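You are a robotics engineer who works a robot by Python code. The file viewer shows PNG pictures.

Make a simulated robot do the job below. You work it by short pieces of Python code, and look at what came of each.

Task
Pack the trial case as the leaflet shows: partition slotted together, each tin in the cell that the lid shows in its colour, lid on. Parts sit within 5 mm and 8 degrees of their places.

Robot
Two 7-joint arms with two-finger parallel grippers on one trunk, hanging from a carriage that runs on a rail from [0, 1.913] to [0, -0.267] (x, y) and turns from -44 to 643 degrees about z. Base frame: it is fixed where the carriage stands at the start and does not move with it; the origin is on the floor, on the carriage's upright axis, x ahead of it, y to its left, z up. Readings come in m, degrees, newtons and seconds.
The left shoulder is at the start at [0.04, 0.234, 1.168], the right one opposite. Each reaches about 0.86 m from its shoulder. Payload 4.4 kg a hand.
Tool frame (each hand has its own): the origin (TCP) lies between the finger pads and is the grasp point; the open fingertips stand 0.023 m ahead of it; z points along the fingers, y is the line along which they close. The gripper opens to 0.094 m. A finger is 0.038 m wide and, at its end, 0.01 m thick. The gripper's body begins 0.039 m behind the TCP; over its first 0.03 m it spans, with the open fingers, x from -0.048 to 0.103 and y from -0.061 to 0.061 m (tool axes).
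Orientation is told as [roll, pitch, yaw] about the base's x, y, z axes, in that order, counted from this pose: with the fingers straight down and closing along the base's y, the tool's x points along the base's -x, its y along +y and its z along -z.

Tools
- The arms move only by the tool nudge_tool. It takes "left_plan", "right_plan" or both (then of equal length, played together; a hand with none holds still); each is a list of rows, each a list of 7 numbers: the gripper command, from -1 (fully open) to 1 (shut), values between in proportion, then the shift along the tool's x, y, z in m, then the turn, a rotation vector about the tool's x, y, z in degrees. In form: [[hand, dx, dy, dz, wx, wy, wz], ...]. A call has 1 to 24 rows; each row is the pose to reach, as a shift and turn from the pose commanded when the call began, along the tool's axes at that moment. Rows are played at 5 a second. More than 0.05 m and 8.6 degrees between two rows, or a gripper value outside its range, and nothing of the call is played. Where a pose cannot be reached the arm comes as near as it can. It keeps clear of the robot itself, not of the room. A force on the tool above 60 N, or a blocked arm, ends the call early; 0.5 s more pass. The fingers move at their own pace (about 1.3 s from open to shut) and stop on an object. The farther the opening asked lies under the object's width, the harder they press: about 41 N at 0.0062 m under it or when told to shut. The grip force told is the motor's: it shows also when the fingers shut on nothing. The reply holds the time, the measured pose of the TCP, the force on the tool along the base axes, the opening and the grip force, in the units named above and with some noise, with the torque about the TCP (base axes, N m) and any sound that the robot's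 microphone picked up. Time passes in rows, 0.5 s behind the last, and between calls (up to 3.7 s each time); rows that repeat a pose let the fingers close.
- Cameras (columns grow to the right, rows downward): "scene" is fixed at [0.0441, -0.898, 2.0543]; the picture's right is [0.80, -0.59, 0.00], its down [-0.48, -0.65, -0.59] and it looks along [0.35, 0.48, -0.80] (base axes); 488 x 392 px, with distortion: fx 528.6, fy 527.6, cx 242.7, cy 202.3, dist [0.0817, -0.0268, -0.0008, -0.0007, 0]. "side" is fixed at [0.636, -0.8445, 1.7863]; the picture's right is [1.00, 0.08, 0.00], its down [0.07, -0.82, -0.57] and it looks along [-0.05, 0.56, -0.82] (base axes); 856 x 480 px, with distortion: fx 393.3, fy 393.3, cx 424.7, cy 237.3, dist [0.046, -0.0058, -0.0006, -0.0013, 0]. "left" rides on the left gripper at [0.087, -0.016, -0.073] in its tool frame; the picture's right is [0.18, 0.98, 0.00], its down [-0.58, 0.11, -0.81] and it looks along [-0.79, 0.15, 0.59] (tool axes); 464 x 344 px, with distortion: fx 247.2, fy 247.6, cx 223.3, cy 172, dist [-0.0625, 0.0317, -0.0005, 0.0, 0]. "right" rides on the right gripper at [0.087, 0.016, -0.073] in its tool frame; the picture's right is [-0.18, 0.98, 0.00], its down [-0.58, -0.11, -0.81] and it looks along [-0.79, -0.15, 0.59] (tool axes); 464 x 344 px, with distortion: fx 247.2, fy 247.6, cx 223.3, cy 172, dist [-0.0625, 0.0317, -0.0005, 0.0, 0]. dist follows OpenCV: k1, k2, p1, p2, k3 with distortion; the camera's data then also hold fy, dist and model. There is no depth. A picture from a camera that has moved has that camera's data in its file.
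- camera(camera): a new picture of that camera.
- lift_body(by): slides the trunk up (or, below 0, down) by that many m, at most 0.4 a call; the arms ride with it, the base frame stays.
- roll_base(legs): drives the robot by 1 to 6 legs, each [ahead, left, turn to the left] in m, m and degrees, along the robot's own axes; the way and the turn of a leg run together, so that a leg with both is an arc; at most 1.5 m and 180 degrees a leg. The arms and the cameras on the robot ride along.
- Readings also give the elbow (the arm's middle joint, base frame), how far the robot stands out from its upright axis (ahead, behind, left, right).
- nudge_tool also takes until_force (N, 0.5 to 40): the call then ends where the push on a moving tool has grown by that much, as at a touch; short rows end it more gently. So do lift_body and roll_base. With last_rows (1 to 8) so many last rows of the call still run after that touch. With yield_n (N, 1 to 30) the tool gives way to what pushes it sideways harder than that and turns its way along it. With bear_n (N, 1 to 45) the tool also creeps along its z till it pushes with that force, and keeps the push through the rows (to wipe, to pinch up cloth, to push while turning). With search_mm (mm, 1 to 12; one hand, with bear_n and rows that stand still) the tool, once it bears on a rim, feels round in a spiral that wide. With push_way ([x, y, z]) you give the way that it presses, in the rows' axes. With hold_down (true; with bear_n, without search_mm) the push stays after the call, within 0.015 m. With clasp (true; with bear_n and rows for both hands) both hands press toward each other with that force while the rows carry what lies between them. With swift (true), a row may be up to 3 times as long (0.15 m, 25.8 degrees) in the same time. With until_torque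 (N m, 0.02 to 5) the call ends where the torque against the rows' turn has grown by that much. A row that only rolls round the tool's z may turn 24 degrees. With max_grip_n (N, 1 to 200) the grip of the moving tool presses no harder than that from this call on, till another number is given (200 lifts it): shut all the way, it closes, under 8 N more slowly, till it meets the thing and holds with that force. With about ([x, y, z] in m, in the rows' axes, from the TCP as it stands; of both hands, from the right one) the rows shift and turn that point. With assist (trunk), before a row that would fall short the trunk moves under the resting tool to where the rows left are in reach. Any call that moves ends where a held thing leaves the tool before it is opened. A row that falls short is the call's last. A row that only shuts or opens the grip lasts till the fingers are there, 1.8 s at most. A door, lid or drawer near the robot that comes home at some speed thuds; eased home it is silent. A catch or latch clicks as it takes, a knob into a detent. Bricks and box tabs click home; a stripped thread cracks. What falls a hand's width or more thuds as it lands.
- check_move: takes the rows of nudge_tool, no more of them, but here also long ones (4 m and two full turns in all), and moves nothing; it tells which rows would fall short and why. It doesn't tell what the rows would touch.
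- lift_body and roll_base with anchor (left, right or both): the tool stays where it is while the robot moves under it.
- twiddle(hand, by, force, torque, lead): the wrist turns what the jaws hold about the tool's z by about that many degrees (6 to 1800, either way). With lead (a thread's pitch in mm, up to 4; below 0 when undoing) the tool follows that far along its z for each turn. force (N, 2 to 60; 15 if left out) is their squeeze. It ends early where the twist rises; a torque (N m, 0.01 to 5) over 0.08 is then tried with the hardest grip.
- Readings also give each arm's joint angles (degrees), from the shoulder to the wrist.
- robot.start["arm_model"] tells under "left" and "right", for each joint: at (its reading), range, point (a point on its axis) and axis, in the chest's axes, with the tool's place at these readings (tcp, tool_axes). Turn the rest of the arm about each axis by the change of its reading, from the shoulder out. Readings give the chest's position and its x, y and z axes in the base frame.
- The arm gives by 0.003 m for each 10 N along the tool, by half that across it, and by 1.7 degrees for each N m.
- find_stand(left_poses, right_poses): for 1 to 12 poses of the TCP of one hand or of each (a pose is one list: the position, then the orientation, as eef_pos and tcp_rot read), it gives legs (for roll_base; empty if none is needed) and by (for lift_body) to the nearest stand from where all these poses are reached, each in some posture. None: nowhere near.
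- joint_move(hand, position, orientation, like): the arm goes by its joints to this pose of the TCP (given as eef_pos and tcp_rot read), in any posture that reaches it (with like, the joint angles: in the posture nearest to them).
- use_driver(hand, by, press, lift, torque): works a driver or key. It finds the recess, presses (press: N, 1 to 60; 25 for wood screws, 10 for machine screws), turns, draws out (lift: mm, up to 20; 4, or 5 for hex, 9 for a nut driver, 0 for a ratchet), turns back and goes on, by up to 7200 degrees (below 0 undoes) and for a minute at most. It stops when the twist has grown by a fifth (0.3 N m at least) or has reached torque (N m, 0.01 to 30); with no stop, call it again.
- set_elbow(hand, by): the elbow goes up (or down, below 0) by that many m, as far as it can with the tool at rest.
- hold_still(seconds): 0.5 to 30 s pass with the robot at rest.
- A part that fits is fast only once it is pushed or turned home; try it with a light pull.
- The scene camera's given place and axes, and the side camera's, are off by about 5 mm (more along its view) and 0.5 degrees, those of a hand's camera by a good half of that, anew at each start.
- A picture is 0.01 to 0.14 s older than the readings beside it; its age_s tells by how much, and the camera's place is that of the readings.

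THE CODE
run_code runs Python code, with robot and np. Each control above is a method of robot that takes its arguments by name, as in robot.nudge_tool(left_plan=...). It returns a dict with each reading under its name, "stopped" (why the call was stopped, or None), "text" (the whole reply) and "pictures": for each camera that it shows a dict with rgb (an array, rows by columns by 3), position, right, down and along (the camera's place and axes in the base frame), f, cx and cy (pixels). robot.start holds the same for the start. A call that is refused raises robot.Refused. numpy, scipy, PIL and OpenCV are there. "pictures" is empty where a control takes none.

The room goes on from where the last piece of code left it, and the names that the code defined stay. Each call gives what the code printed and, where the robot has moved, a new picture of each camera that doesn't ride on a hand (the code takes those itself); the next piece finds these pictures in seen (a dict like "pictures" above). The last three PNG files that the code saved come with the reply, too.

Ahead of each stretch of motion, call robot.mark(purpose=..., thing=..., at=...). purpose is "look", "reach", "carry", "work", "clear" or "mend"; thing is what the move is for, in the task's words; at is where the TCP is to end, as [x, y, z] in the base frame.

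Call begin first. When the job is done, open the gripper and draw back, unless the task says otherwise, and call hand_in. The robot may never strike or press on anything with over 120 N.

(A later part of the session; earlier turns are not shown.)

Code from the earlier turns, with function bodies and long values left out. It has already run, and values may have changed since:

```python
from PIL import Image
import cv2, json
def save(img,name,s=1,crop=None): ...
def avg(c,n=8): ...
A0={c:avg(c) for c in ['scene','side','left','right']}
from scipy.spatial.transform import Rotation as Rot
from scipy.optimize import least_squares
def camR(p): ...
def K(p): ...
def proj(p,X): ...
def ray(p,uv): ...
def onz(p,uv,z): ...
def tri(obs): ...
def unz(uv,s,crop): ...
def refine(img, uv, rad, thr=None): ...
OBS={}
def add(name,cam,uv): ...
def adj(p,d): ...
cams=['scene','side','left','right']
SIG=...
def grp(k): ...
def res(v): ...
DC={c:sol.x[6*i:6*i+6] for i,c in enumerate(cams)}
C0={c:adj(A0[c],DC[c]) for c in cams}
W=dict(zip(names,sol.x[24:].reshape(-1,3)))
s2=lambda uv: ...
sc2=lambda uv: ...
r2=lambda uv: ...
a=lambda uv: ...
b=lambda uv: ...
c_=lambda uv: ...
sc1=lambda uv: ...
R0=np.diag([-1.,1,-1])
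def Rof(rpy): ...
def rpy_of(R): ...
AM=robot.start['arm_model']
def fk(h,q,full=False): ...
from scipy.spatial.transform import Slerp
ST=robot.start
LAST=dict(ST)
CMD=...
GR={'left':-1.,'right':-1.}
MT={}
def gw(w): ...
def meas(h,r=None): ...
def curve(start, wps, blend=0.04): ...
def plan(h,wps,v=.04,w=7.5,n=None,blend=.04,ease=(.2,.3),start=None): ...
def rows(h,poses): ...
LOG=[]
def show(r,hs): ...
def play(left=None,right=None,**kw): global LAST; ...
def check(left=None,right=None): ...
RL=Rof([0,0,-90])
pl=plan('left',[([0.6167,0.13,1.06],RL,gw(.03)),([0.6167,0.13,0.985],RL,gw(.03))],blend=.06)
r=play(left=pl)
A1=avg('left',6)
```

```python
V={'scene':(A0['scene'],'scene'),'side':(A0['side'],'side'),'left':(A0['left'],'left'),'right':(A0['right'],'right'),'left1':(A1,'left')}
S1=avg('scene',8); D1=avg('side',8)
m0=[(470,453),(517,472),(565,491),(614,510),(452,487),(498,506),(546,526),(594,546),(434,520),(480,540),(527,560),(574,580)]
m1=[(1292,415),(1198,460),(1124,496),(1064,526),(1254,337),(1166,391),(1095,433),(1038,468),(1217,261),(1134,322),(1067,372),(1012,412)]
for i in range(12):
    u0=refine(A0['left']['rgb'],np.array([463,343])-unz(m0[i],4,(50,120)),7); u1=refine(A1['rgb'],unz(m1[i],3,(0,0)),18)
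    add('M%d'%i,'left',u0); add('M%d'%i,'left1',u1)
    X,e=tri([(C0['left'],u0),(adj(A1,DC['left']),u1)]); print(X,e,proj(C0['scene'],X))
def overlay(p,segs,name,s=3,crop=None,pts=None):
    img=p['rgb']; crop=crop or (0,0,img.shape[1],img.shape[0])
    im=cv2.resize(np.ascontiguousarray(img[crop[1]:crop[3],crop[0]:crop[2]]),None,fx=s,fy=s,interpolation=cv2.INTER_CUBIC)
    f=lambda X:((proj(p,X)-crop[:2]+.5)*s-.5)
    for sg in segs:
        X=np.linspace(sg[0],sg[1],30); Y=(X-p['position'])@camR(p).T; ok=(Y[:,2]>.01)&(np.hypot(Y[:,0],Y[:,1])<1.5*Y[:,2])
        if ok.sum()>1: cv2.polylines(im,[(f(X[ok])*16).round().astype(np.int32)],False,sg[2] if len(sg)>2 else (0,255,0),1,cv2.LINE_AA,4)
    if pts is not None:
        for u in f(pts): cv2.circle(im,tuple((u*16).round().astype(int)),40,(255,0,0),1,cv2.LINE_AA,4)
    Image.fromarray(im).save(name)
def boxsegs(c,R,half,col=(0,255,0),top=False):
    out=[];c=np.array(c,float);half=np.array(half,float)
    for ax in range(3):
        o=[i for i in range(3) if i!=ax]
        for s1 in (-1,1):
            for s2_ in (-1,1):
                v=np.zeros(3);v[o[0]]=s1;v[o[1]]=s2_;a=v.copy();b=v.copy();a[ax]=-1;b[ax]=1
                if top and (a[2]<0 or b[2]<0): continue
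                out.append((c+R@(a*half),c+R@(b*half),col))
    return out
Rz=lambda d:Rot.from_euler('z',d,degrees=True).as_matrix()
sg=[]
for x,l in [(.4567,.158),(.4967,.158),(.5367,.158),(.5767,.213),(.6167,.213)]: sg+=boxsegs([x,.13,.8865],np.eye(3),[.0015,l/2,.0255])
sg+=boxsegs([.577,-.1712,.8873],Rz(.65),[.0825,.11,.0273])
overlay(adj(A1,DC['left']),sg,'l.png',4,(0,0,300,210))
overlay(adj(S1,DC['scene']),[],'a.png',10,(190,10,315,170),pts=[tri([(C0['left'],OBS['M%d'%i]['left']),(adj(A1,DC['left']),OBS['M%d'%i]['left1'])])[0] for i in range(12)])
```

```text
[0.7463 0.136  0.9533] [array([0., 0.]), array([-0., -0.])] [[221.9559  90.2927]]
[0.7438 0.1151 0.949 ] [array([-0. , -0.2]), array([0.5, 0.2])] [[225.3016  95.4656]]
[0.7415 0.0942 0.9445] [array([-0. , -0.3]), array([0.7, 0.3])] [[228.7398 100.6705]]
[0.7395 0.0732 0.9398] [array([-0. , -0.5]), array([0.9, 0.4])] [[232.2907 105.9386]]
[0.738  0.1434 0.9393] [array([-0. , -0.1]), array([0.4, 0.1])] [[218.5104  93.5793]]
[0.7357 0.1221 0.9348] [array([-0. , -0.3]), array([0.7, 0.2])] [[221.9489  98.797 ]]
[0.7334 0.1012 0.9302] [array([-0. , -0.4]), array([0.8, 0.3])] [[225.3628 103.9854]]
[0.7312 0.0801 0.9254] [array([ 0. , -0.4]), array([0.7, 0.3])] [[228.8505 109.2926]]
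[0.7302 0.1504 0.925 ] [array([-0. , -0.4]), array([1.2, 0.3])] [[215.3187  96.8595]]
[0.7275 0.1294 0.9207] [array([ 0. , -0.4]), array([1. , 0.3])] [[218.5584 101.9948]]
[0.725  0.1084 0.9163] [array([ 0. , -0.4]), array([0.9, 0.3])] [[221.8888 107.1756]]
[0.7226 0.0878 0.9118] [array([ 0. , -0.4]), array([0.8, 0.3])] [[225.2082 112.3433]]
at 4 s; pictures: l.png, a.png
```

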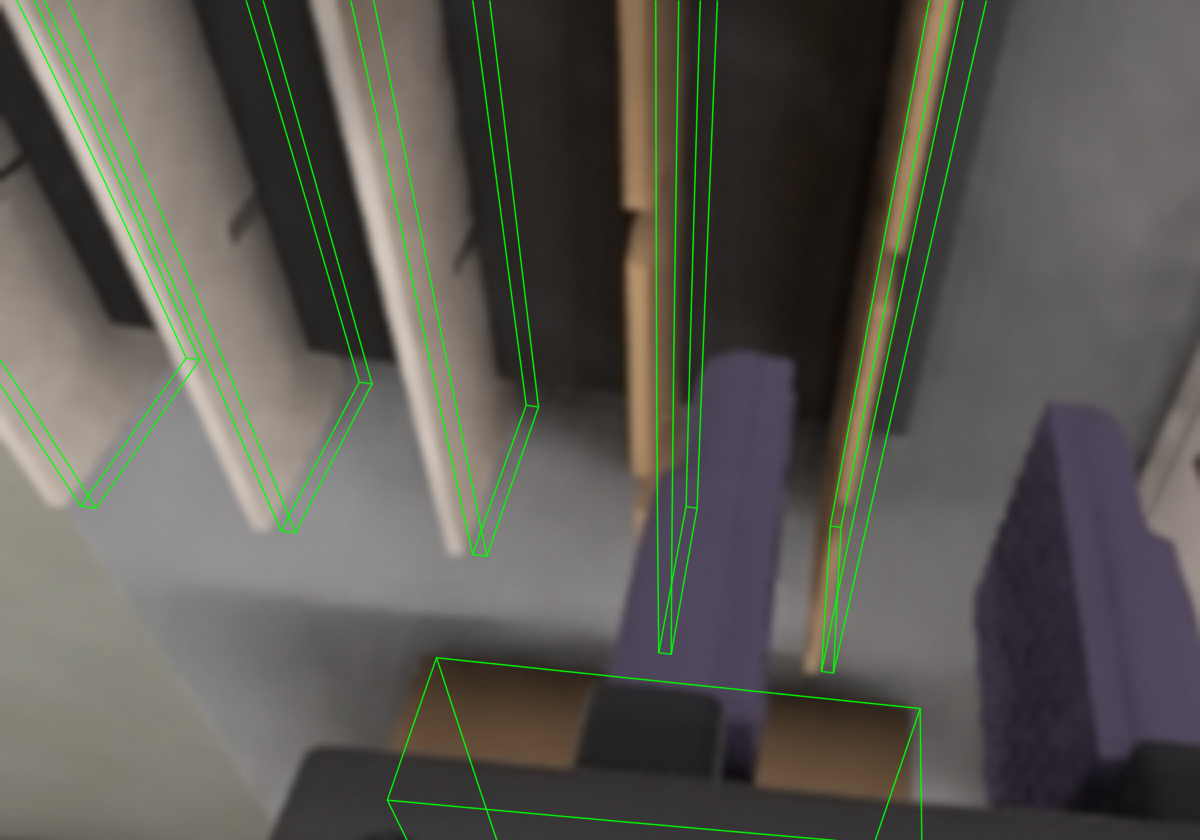

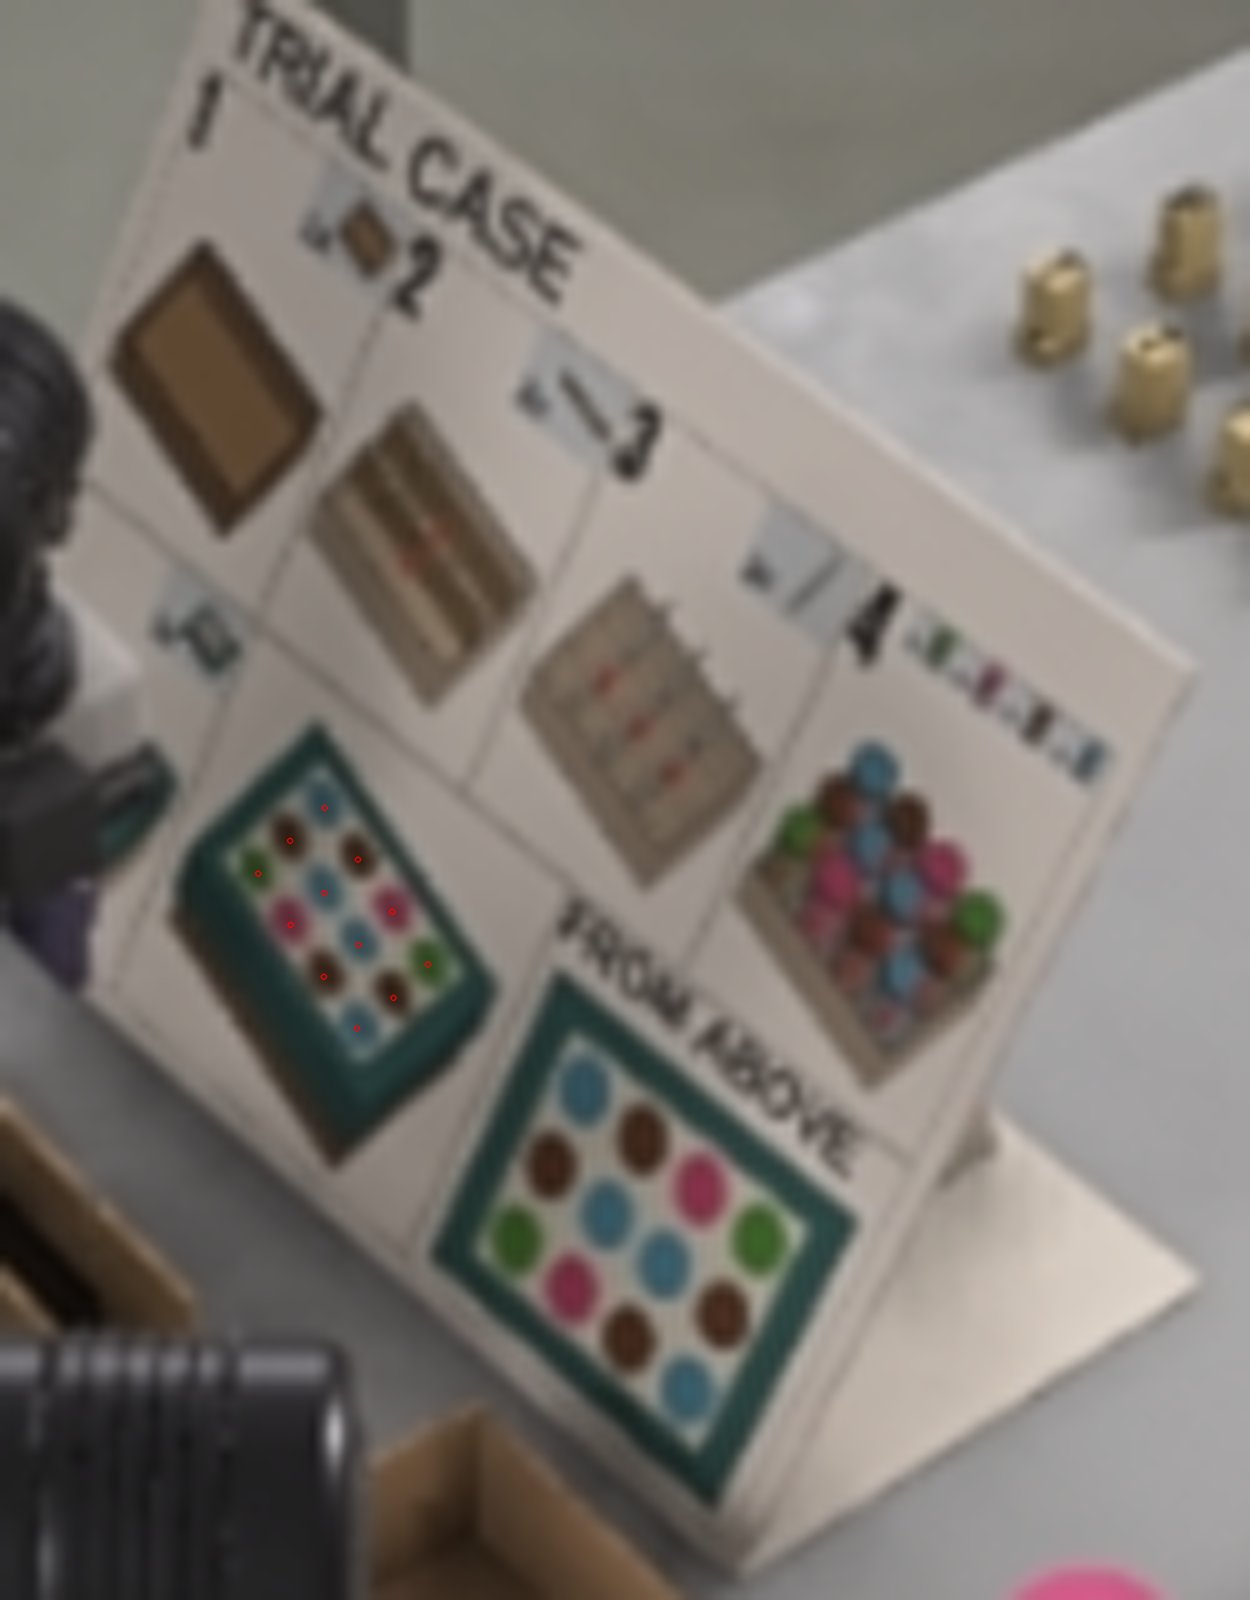

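```python
def mosaic(items,name,s,cols=2,grid=10):
    tiles=[]
    for p,cr in items:
        img=p['rgb'] if isinstance(p,dict) else p
        im=cv2.resize(np.ascontiguousarray(img[cr[1]:cr[3],cr[0]:cr[2]]),None,fx=s,fy=s,interpolation=cv2.INTER_CUBIC)
        for x in range(-(-cr[0]//grid)*grid,cr[2],grid):
            u=int((x-cr[0]+.5)*s); cv2.line(im,(u,0),(u,8),(255,255,0),1); cv2.putText(im,str(x),(u-12,20),0,.38,(255,255,0),1)
        for y in range(-(-cr[1]//grid)*grid,cr[3],grid):
            u=int((y-cr[1]+.5)*s); cv2.line(im,(0,u),(8,u),(255,255,0),1); cv2.putText(im,str(y),(10,u+4),0,.38,(255,255,0),1)
        tiles.append(im)
    H=max(t.shape[0] for t in tiles);Wd=max(t.shape[1] for t in tiles); rws=-(-len(tiles)//cols)
    out=np.zeros((H*rws,Wd*cols,3),np.uint8)
    for i,t in enumerate(tiles): out[(i//cols)*H:(i//cols)*H+t.shape[0],(i%cols)*Wd:(i%cols)*Wd+t.shape[1]]=t
    Image.fromarray(out).save(name)
mosaic([(A0['left'],(90,70,160,150)),(A0['left'],(280,100,350,180)),(A1,(150,80,220,160)),(A1,(230,90,300,170))],'a.png',8)
mosaic([(A0['right'],(90,105,170,185)),(A0['right'],(290,70,370,150))],'b.png',8)
save(A1,'c.png',6,(0,40,240,200))
```

```text
at 4 s; pictures: a.png, b.png, c.png
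```

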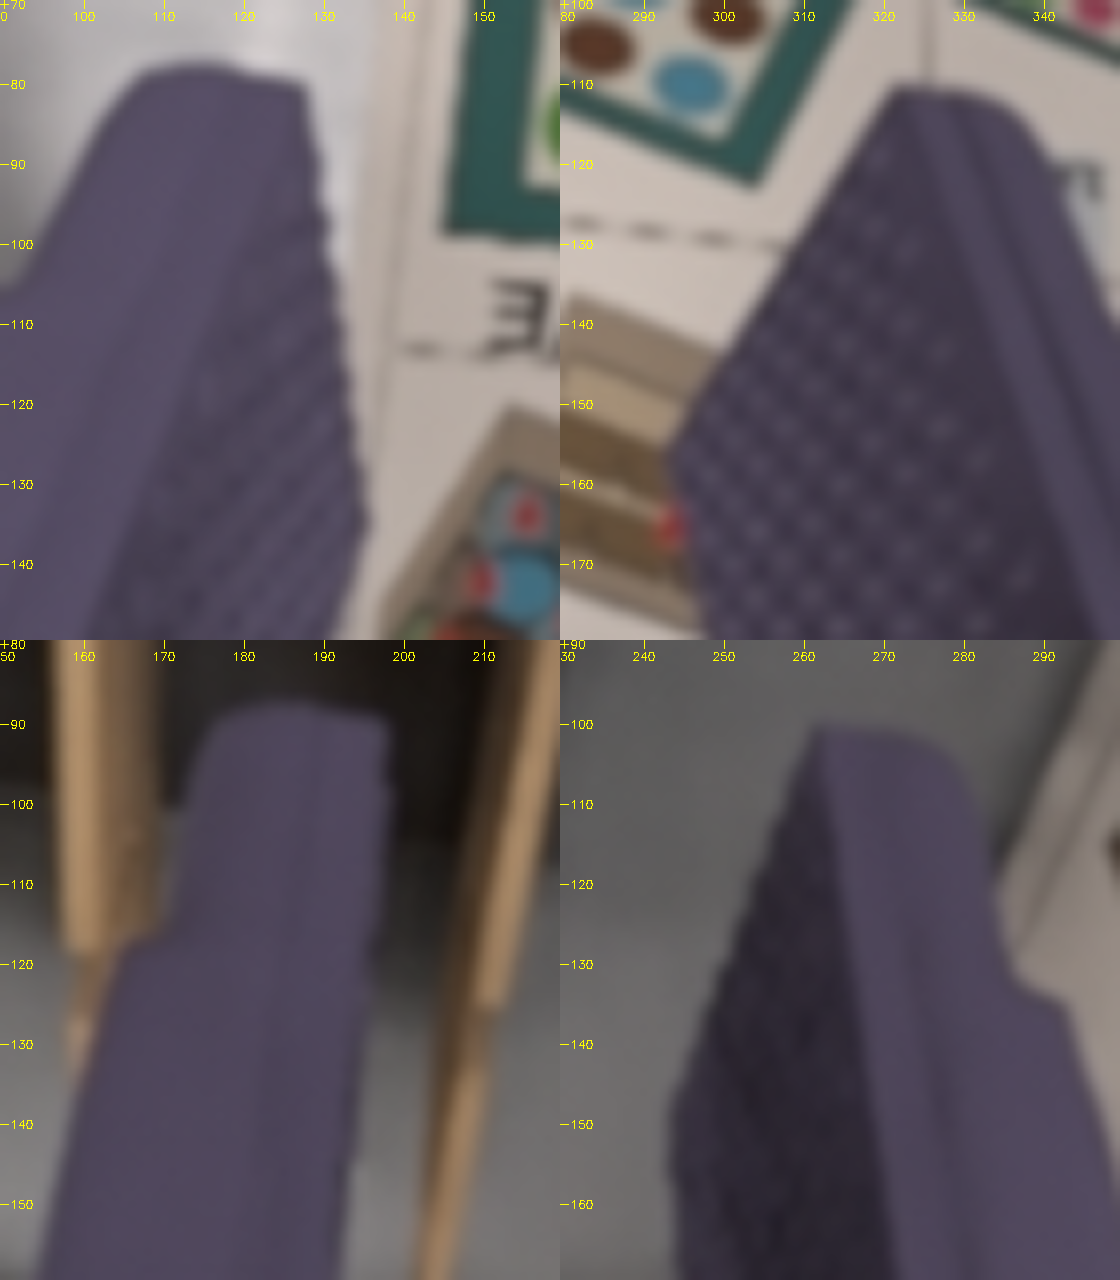

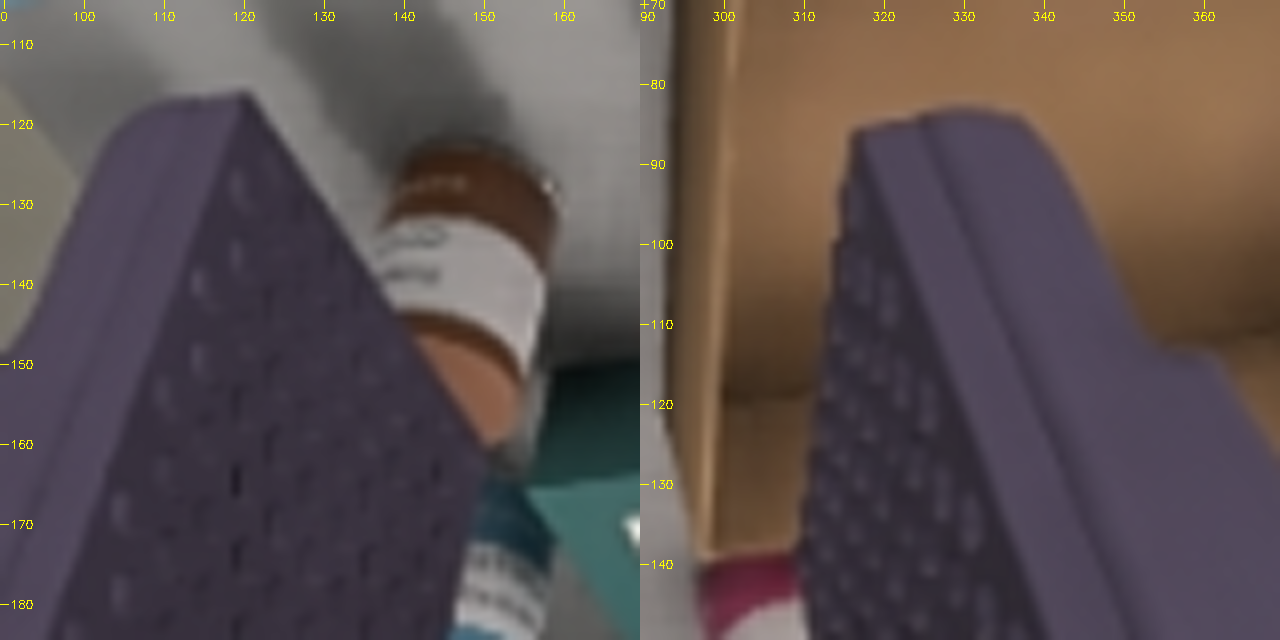

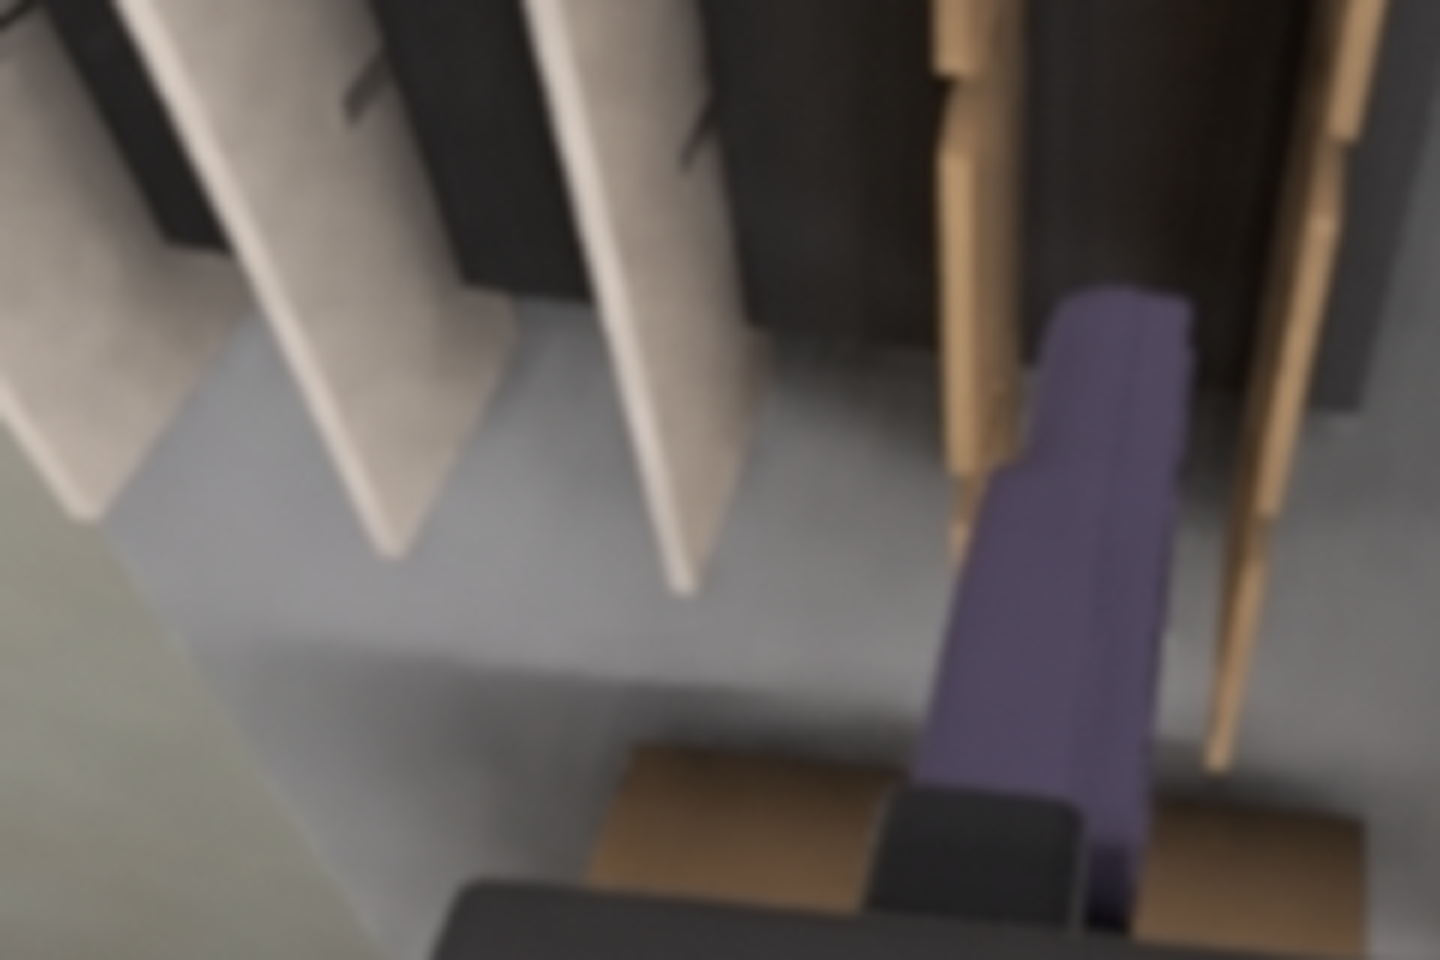

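```python
V['scene1']=(S1,'scene')
msc=[(325,800),(358,853),(392,906),(427,960),(290,835),(325,887),(359,940),(393,993),(257,867),(290,919),(323,972),(357,1026)]
for i in range(12): add('M%d'%i,'scene1',refine(S1['rgb'],unz(msc[i],10,(190,10)),5))
z6=lambda uv:unz(uv,6,(0,40)); za=lambda uv:unz(uv,12,(125,92)); zb=lambda uv:unz(uv,14,(383,116)); zc=lambda uv:unz(uv,7,(245,0))
for k,(l,sc_,sd) in dict(sS1=((86,521),(392,800),(123,590)),sS2=((391,558),(536,722),(303,598)),sS3=((684,596),(679,660),(484,608)),sL2=((1217,772),(1012,580),(831,722))).items():
    add(k,'left1',z6(l));add(k,'scene',za(sc_));add(k,'side',zb(sd))
add('sL2s2','left1',z6((1336,175)));add('sL2s2','left',zc((567,112)));add('sL2s2','side',zb((859,385)));add('sL2s2','scene',za((773,335)))
add('sL2s1','left1',z6((1262,540)));add('sL2s1','left',zc((298,47)));add('sL2s1','side',zb((845,552)));add('sL2s1','scene',za((895,455)))
add('bb_mp','left1',z6((637,745)));add('bb_mp','right',unz((775,77),5,(280,10)))
FING=[('left',.094,1,-1,(127.7,79.8),.3),('left',.094,1,1,(321.4,110.3),.3),('left',.094,-1,-1,(135.9,134.5),.8),('left',.094,-1,1,(292.8,155.5),.8),
('left',.030,1,-1,(198.2,89.3),.3),('left',.030,1,1,(261.3,99.9),.3),('left',.030,-1,1,(243.,150),1.),
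('right',.094,1,-1,(120.2,115.8),.3),('right',.094,1,1,(315.9,85.9),.3),('right',.094,-1,-1,(150.3,161.5),.8),('right',.094,-1,1,(309.3,139),.8)]
SCR={'left':[unz(u,2.5,(0,0)) for u in [(238,540),(408,553),(776,581),(905,590)]],'right':[unz(u,2,(0,0)) for u in [(152,496),(258,491),(557,470),(696,460)]]}
# nominal mount, mirror symmetric
def toolcam(h,d=None):
    q=dict(A0[h]); sg=1 if h=='left' else -1
    q['position']=np.array([.0870,-.0155*sg,-.0732])
    al=np.array([-.793,.148*sg,.591]);al/=np.linalg.norm(al); rt=np.array([.148*sg,.793,0]);rt/=np.linalg.norm(rt)
    q['right'],q['along'],q['down']=rt,al,np.cross(al,rt)
    return q if d is None else adj(q,d)
for h in ['left','right']: print(h,np.degrees(Rot.from_matrix(camR(toolcam(h))@MT[h][1].T).as_rotvec()),toolcam(h)['position']-MT[h][0])
def grp(k):
    if k[0]=='L': return 'lid'
    if k[:2]=='bx': return 'bx'
    if k[:2]=='bb': return 'bb'
    if k[0] in 'PBGN': return 'tin'
    if k[0]=='s': return 'strip'
def BA(verbose=True):
    global DC,W,CV,FP
    names=[k for k in OBS if len(OBS[k])>1]; hv=[k for k in V if V[k][1] in('left','right')]
    X0=np.array([W[k] if k in W else tri([(adj(V[c][0],DC[V[c][1]]),uv) for c,uv in OBS[k].items()])[0] for k in names])
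    n0=24+6*len(hv); IDX={c:[j for j,k in enumerate(names) if c in OBS[k]] for c in V}
    UV={c:np.array([OBS[names[j]][c] for j in IDX[c]]) for c in V}
    WT={c:np.array([(.15 if names[j][0] in 'LF' else .25 if names[j][0]=='M' else .5)*(2 if (c=='left1' and names[j][0]=='M') else 1) for j in IDX[c]]) for c in V}
    def views(v):
        D={c:v[6*i:6*i+6] for i,c in enumerate(cams)}
        return D,{k:adj(p,D[c]+(v[24+6*hv.index(k):30+6*hv.index(k)] if k in hv else 0)) for k,(p,c) in V.items()}
    def res(v):
        D,C=views(v); X=v[n0+7:].reshape(-1,3); fp=v[n0:n0+7]; r=[]
        for c in cams: r.append(D[c]/SIG[c])
        r.append((v[24:n0].reshape(-1,6)/([.0004]*3+[np.radians(.08)]*3)).ravel())
        for c in V:
            if IDX[c]: r.append(((proj(C[c],X[IDX[c]])-UV[c])/WT[c][:,None]).ravel())
        for g in ['lid','bx','bb','tin','strip']:
            z=X[[j for j,k in enumerate(names) if grp(k)==g],2]; r.append((z-z.mean())/.0002)
        r.append((fp[:3]-[.019,0,.023])/[.001,.0005,.0007])
        T={h:toolcam(h,D[h]) for h in('left','right')}
        for h,w,sx,sy,uv,sg in FING: r.append((proj(T[h],[sx*fp[0],sy*(w/2+fp[1]),fp[2]])[0]-uv)/sg)
        for h in T: r.append(((proj(T[h],[[fp[3],y,fp[4]] for y in(-fp[5],-fp[6],fp[6],fp[5])])-SCR[h])/.6).ravel())
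        return np.concatenate(r)
    v0=np.r_[np.concatenate([DC[c] for c in cams]),np.zeros(n0-24),FP,X0.ravel()]
    sol=least_squares(res,v0,loss='soft_l1',x_scale=.001,max_nfev=40)
    DC,CV=views(sol.x); FP=sol.x[n0:n0+7]; W=dict(zip(names,sol.x[n0+7:].reshape(-1,3)))
    cov=np.linalg.inv(sol.jac.T@sol.jac); sd=np.sqrt(np.diag(cov))
    print('cost',sol.cost,len(sol.fun),'FP',FP)
    for i,c in enumerate(cams): print(c,DC[c][:3]*1000,np.degrees(DC[c][3:]),'sd',sd[6*i:6*i+3]*1000)
    for i,k in enumerate(hv): print(k,sol.x[24+6*i:27+6*i]*1000,np.degrees(sol.x[27+6*i:30+6*i]))
    print('fing',np.round(np.concatenate([proj(toolcam(h,DC[h]),[sx*FP[0],sy*(w/2+FP[1]),FP[2]])[0]-uv for h,w,sx,sy,uv,sg in FING]),1))
    for j,k in enumerate(names):
        if verbose and (k[0] not in 'LFM' or k[1:] in('0','11')): print(k,W[k],np.round(sd[n0+7+3*j:n0+10+3*j]*1000,1),np.round(np.concatenate([proj(CV[c],W[k])[0]-uv for c,uv in OBS[k].items()]),1))
FP=np.array([.019,0,.023,.02,-.05,.04,.02])
BA()
```

```text
left [ 0.0904 -0.0747  0.0255] [ 0.0004  0.     -0.0002]
right [-0.0852 -0.088   0.2609] [-0.0006  0.      0.0003]
cost 41.95684428130757 498 FP [ 0.0182  0.0004  0.0231  0.0255 -0.047   0.0393  0.0215]
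scene [ 1.9828 -0.1305 -5.7483] [-0.1584 -0.31   -0.2103] sd [3.0499 2.8243 2.7236]
side [ 2.6718 -2.5057 -0.4757] [-0.14    0.152   0.1368] sd [3.1223 2.5324 2.3366]
left [-0.7909  0.639  -3.408 ] [-0.0161 -0.01   -0.0798] sd [0.2539 0.6399 0.6703]
right [ 2.493  -2.6899 -1.8146] [-0.0512 -0.0852  0.0945] sd [0.2314 0.6254 0.6475]
left [ 0.0982  0.1858 -0.7252] [ 0.0179 -0.0311 -0.0407]
right [ 0.0939 -0.1491  0.1   ] [-0.0031 -0.025   0.0528]
left1 [ 0.1291 -0.0555  0.3457] [-0.0097  0.0117 -0.0164]
fing [ 0.1 -0.1 -0.  -0.5 -0.5  1.2 -0.  -0.2 -0.   0.8 -0.1  0.  -0.1 -1.1 -0.1 -0.   0.1  0.  -0.4 -0.9 -0.5  2.4]
L0 [ 0.7412 -0.4301  0.9071] [1.1 0.8 1.4] [ 0.   0.  -0.  -0.  -0.  -0.1]
L11 [ 0.8318 -0.5657  0.9071] [1.4 1.  1.4] [-0.   0.   0.   0.   0.1  0.1]
F0 [0.7431 0.0036 0.9409] [0.8 0.7 1.2] [-0.  -0.1  0.  -0.  -0.  -0.1  0.1 -0. ]
F11 [ 0.7209 -0.077   0.8945] [0.8 0.7 1.2] [ 0.  -0.  -0.  -0.   0.  -0.1 -0.   0. ]
P1 [ 0.7313 -0.2419  0.931 ] [1.3 1.2 1.3] [-0.2 -0.7 -0.4  0.  -0.4  0.6]
P2 [ 0.7311 -0.3326  0.9311] [1.5 1.1 1.3] [ 0.3  0.1  0.1  0.2  0.2 -0.4]
B1 [ 0.6251 -0.3547  0.9311] [1.2 0.9 1.3] [ 0.2 -0.   0.1  0.1  0.1 -0.3]
B2 [ 0.5781 -0.4365  0.9311] [1.2 1.  1.3] [ 0.1  0.2  0.1 -0.1  0.1 -0.4]
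G1 [ 0.4591 -0.3942  0.9311] [0.9 0.8 1.3] [ 0.   0.1  0.1  0.1  0.1 -0. ]
N1 [ 0.4804 -0.4779  0.931 ] [1.  1.  1.3] [-0.  -0.1  0.1 -0.3 -0.1 -0.1]
N2 [ 0.619  -0.5118  0.931 ] [1.3 1.1 1.3] [ 0.1 -0.1 -0.2  0.1 -0.2  0.3]
G2 [ 0.4472 -0.5654  0.9311] [1.  1.1 1.3] [-0.  -0.1  0.2  0.1  0.1 -0.1]
N3 [ 0.6238 -0.6036  0.931 ] [1.4 1.3 1.3] [ 0.  -0.1  0.   0.1]
B3 [ 0.4603 -0.6349  0.931 ] [1.1 1.3 1.3] [-0.1 -0.3  0.2  0.1  0.   0. ]
N4 [ 0.6166 -0.6844  0.931 ] [1.5 1.4 1.3] [-0.1 -0.   0.1 -0.1]
B4 [ 0.7634 -0.6612  0.9311] [1.7 1.4 1.3] [ 0.1 -0.1  0.   0.2]
bx_pp [ 0.6566 -0.0582  0.9143] [0.9 0.8 1.4] [-0.1 -0.4 -0.6 -1.  -0.5  0.5 -0.  -0.2]
bx_pm [ 0.6596 -0.2778  0.9143] [1.3 1.1 1.4] [ 0.   0.5  0.  -0.4  0.1 -0.3]
bx_mp [ 0.492  -0.0597  0.9143] [1.  1.2 1.4] [ 0.2 -0.2 -0.1 -0.1]
bx_mm [ 0.4945 -0.2805  0.9143] [1.  0.9 1.4] [-0.   0.3  0.1  0. ]
bb_mm [ 0.4939 -0.2794  0.8593] [1.  0.9 1.3] [ 0.  -0.1  0.   0.3 -0.3  0.4]
bb_pm [ 0.6602 -0.2772  0.8593] [1.4 1.5 1.3] [ 0.2  0.2 -0.2  0. ]
M0 [0.7443 0.1382 0.9557] [0.8 0.6 1. ] [ 0.   0.3 -0.1 -0.  -0.1  0.4]
M11 [0.7213 0.0904 0.9137] [0.7 0.7 1.2] [-0.1  0.1 -0.3 -0.2  0.  -0.2]
sS1 [0.4547 0.0525 0.9132] [0.8 0.9 1. ] [-0.   0.   0.3 -0.1 -0.1 -0.1]
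sS2 [0.4946 0.0528 0.9133] [0.7 0.9 1. ] [ 0.1 -0.1  0.1  0.2 -0.3  0. ]
sS3 [0.5345 0.052  0.9133] [0.7 0.9 1. ] [ 0.1  0.  -0.1 -0.5 -0.5  0.3]
sL2 [0.6147 0.0245 0.9133] [0.7 1.  1. ] [ 0.  -0.   0.1 -0.2 -0.3  0.1]
sL2s2 [0.6149 0.1328 0.9132] [0.6 0.6 1. ] [ 0.3  0.1  0.1 -0.8 -0.1 -0.  -0.1 -0.7]
sL2s1 [0.6149 0.0777 0.9133] [0.7 0.7 1. ] [ 0.4  0.1  0.  -0.5 -0.2  0.1 -0.2 -0.3]
bb_mp [ 0.492  -0.061   0.8593] [0.8 1.  1.2] [-0.2 -0.1 -0.1  0.2]
at 4 s; pictures: none, as the robot has not moved
```

```python
p=CV['left1']
print(onz(p,[z6(u) for u in [(1346,138),(1323,215),(1268,515),(1255,570),(1217,770),(953,76),(957,150),(960,475),(960,530),(684,594),(391,556),(86,519)]],.9133))
def rect(p,o,ex,ey,xr,yr,res=.0002):
    xs=np.arange(xr[0],xr[1],res);ys=np.arange(yr[1],yr[0],-res)
    X=np.array(o,float)+xs[None,:,None]*np.array(ex,float)+ys[:,None,None]*np.array(ey,float)
    uv=proj(p,X.reshape(-1,3)).reshape(len(ys),len(xs),2).astype(np.float32)
    Y=(X-p['position'])@camR(p).T; bad=(Y[...,2]<.005)|(np.hypot(Y[...,0],Y[...,1])>1.6*Y[...,2]); uv[bad]=-10
    im=cv2.remap(p['rgb'],uv[...,0],uv[...,1],cv2.INTER_CUBIC)
    return im,xs,ys
def ticks(im,xs,ys,step=.01,lines=False):
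    im=im.copy();res=abs(xs[1]-xs[0])
    for x in np.arange(np.ceil(xs[0]/step)*step,xs[-1],step):
        u=int(round((x-xs[0])/res)); cv2.line(im,(u,0),(u,im.shape[0] if lines else 7),(0,255,255),1); cv2.putText(im,'%d'%round(x*1000),(u-12,19),0,.36,(0,255,255),1)
    for y in np.arange(np.ceil(ys[-1]/step)*step,ys[0],step):
        u=int(round((ys[0]-y)/res)); cv2.line(im,(0,u),(im.shape[1] if lines else 7,u),(0,255,255),1); cv2.putText(im,'%d'%round(y*1000),(9,u+4),0,.36,(0,255,255),1)
    return im
ims=[ticks(*rect(CV[k],[0,0,.9133],[0,1,0],[-1,0,0],(.01,.255),(-.635,-.565))) for k in ['left1','left','side','scene']]
Image.fromarray(np.vstack(ims)).save('a.png')
```

```text
[[0.6149 0.1372 0.9133]
 [0.6141 0.1279 0.9133]
 [0.6147 0.0825 0.9133]
 [0.6144 0.072  0.9133]
 [0.6146 0.0251 0.9133]
 [0.5742 0.1367 0.9133]
 [0.5745 0.1285 0.9133]
 [0.5742 0.0822 0.9133]
 [0.574  0.0723 0.9133]
 [0.5345 0.0525 0.9133]
 [0.4946 0.053  0.9133]
 [0.4549 0.053  0.9133]]
at 4 s; pictures: a.png
```

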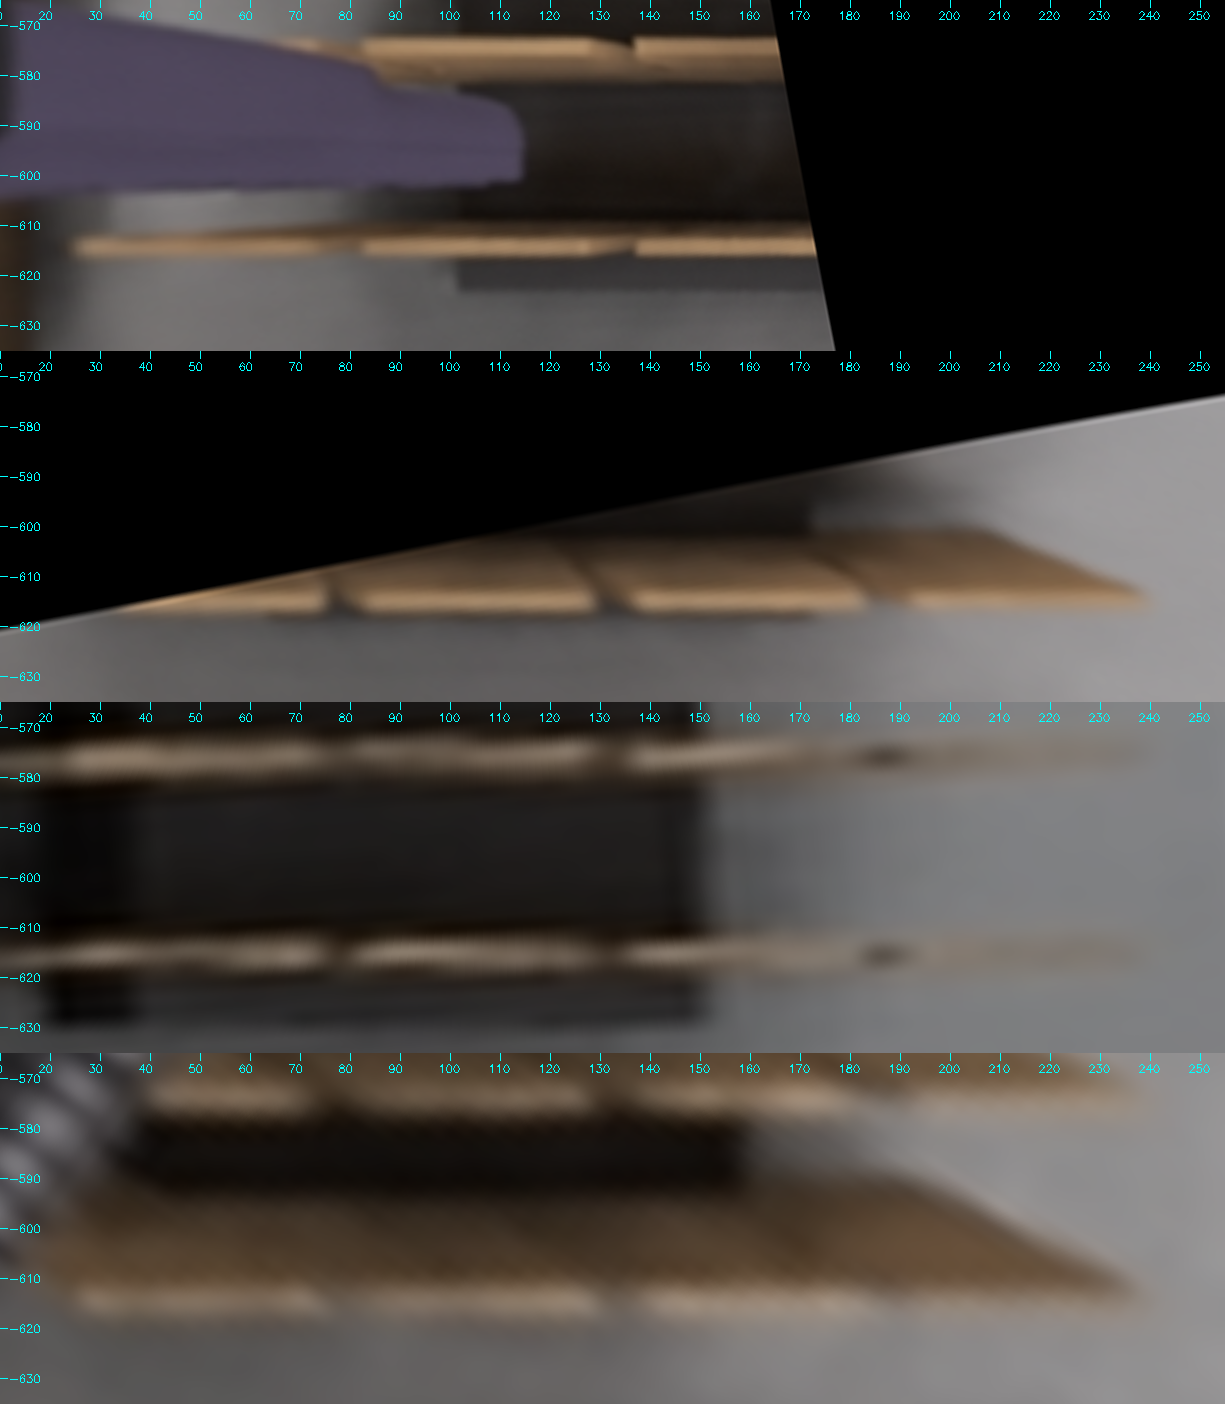

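```python
def hold(h,g,n=1): return [(CMD[h][0].copy(),CMD[h][1].copy(),g)]*n
G=np.array([0.6145,0.1325,0.9145])
robot.mark(purpose='reach',thing='first long partition strip',at=G.tolist())
pl=plan('left',[(G+[0,0,.035],RL,gw(.022)),(G,RL,gw(.018))],v=.022,blend=.01)
pl+= [(G,RL,gw(.018)),(G,RL,1.)]
r=play(left=pl,max_grip_n=25)
A2=avg('left',6); save(A2,'l.png',3)
```

```text
left pos [0.6142 0.1327 0.9144] rot [-0.2, 0.0, -89.9] err mm [-0.3  0.2 -0.1] deg [-0.   0.2  0.1] F [-0.9, 0.2, -0.3] T [0.01, 0.02, -0.01] w 0.0027 40.5 q [79.9, 25.1, -88.7, 75.8, 82.0, -84.9, -39.0]
  t 6.7 stopped None chest [0.0005, 0.0005, 1.1697] [('left_mean force', [0.1, -0.15, -0.14]), ('right_mean force', [-0.15, 0.06, 0.01]), ("left joints allow a turn about the tool's z of", [130.0, -210.0])]
at 7 s; pictures: scene, side, l.png
```

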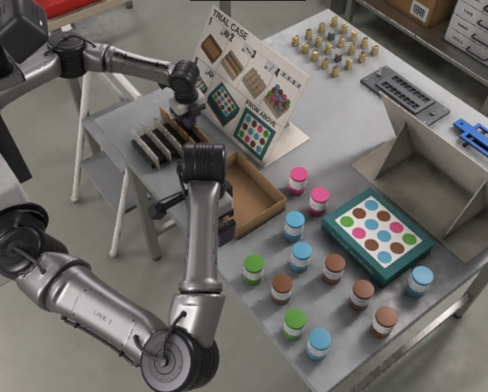

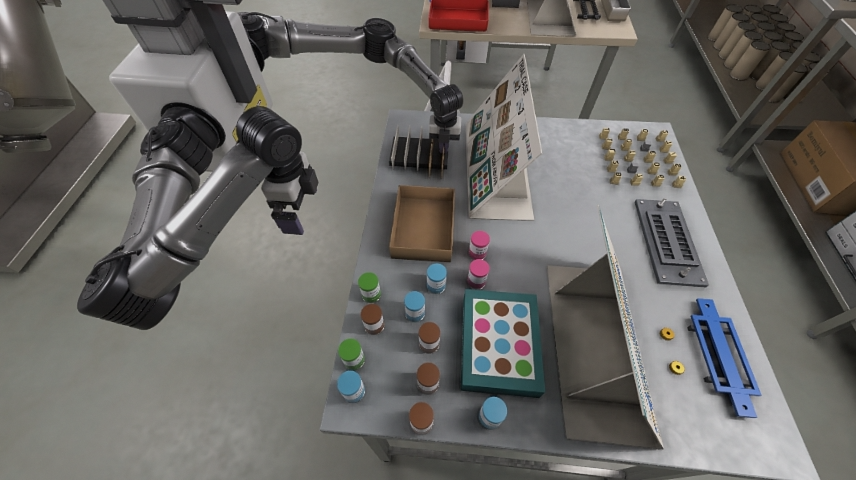

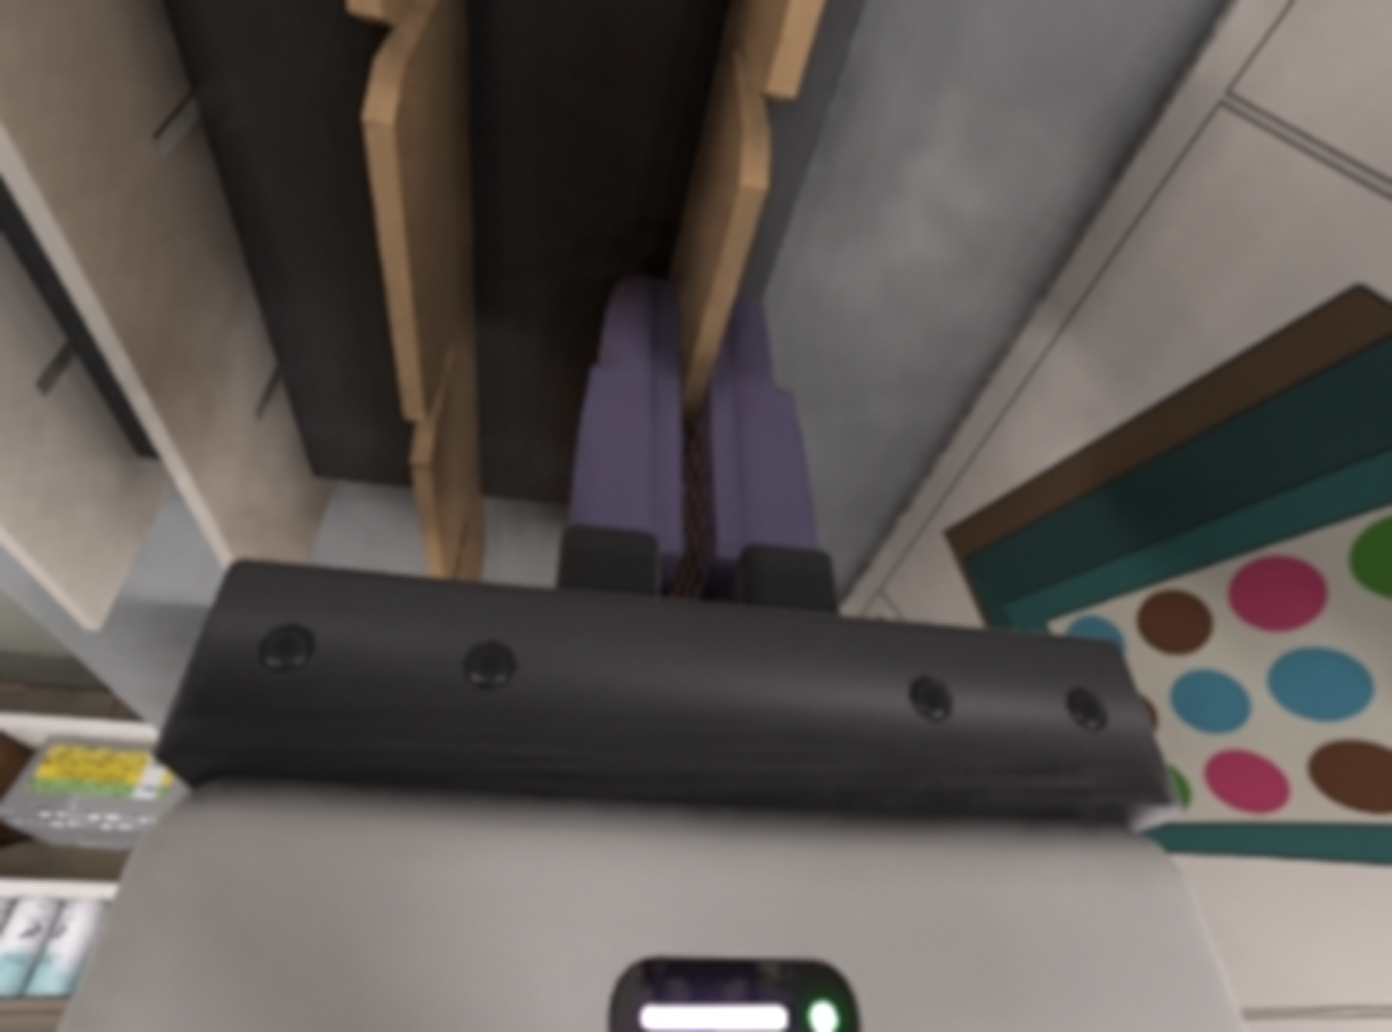

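```python
V['left2']=(A2,'left')
z3=lambda uv:unz(uv,3,(0,0))
for k,u in dict(M9=(1277,594),M10=(1174,622),M5=(1320,683),M6=(1210,701),M2=(1245,780)).items(): add(k,'left2',refine(A2['rgb'],z3(u),20) if k!='M5' else z3(u))
robot.mark(purpose='carry',thing='first long partition strip',at=[0.603,-0.169,0.916])
pl=plan('left',[(G+[0,0,.04],RL,1.),([0.603,0.1325-.0,1.0],RL,1.)],v=.028,blend=.02)
r=play(left=pl)
pre={h:meas(h) for h in CMD}; pre_ch=np.array(r['chest position'])
r=robot.roll_base(legs=[[0,-0.267,0]]); LAST=r; print(r['text'])
A3=avg('left',6); B3=avg('right',6); save(A3,'l.png',3); save(B3,'r.png',2)
```

```text
left pos [0.6022 0.1325 0.9977] rot [-0.2, 0.0, -89.9] err mm [-0.8  0.  -2.3] deg [-0.   0.2  0.1] F [-0.6, 0.1, 0.4] T [0.0, 0.0, 0.02] w 0.0026 25.1 q [86.5, 27.3, -86.0, 81.5, 86.7, -92.0, -35.8]
  t 8.0 stopped None chest [0.0004, 0.0005, 1.17] [("left joints allow a turn about the tool's z of", [130.0, -210.0])]
time_s: 10.1
left_eef_pos: [0.6024, -0.1282, 0.998]
left_tcp_rot: [-0.2, -0.2, -89.8]
left_wrist_force: [-0.1, 0.0, 0.2]
left_torque: [-0.05, 0.0, 0.01]
left_grip_width: 0.0026
left_grasp_force: 25.4
left_joint angles: [86.5, 27.3, -86.0, 81.5, 86.7, -91.9, -35.9]
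left_elbow: [0.3839, 0.1185, 1.1517]
right_eef_pos: [0.3545, -0.6425, 1.2023]
right_tcp_rot: [-0.1, 0.1, 0.0]
right_wrist_force: [0.1, 0.3, -0.1]
right_torque: [-0.01, -0.02, 0.02]
right_grip_width: 0.0939
right_grasp_force: 0.1
right_joint angles: [108.6, 75.9, -74.9, 122.2, -66.8, 114.9, -127.9]
right_elbow: [0.1515, -0.8526, 1.2167]
trunk travel left (down, up): [-0.628, 0.142]
robot x, y, heading: [0.0016, -0.2638, 0.1]
stands out: [0.657, 0.094, 0.451, 0.664]
chest position: [-0.0016, -0.2648, 1.1705]
chest axes: [[1.0, 0.0013, 0.0], [-0.0013, 1.0, 0.0], [0.0, 0.0, 1.0]]
at 10 s; pictures: scene, side, l.png, r.png
```

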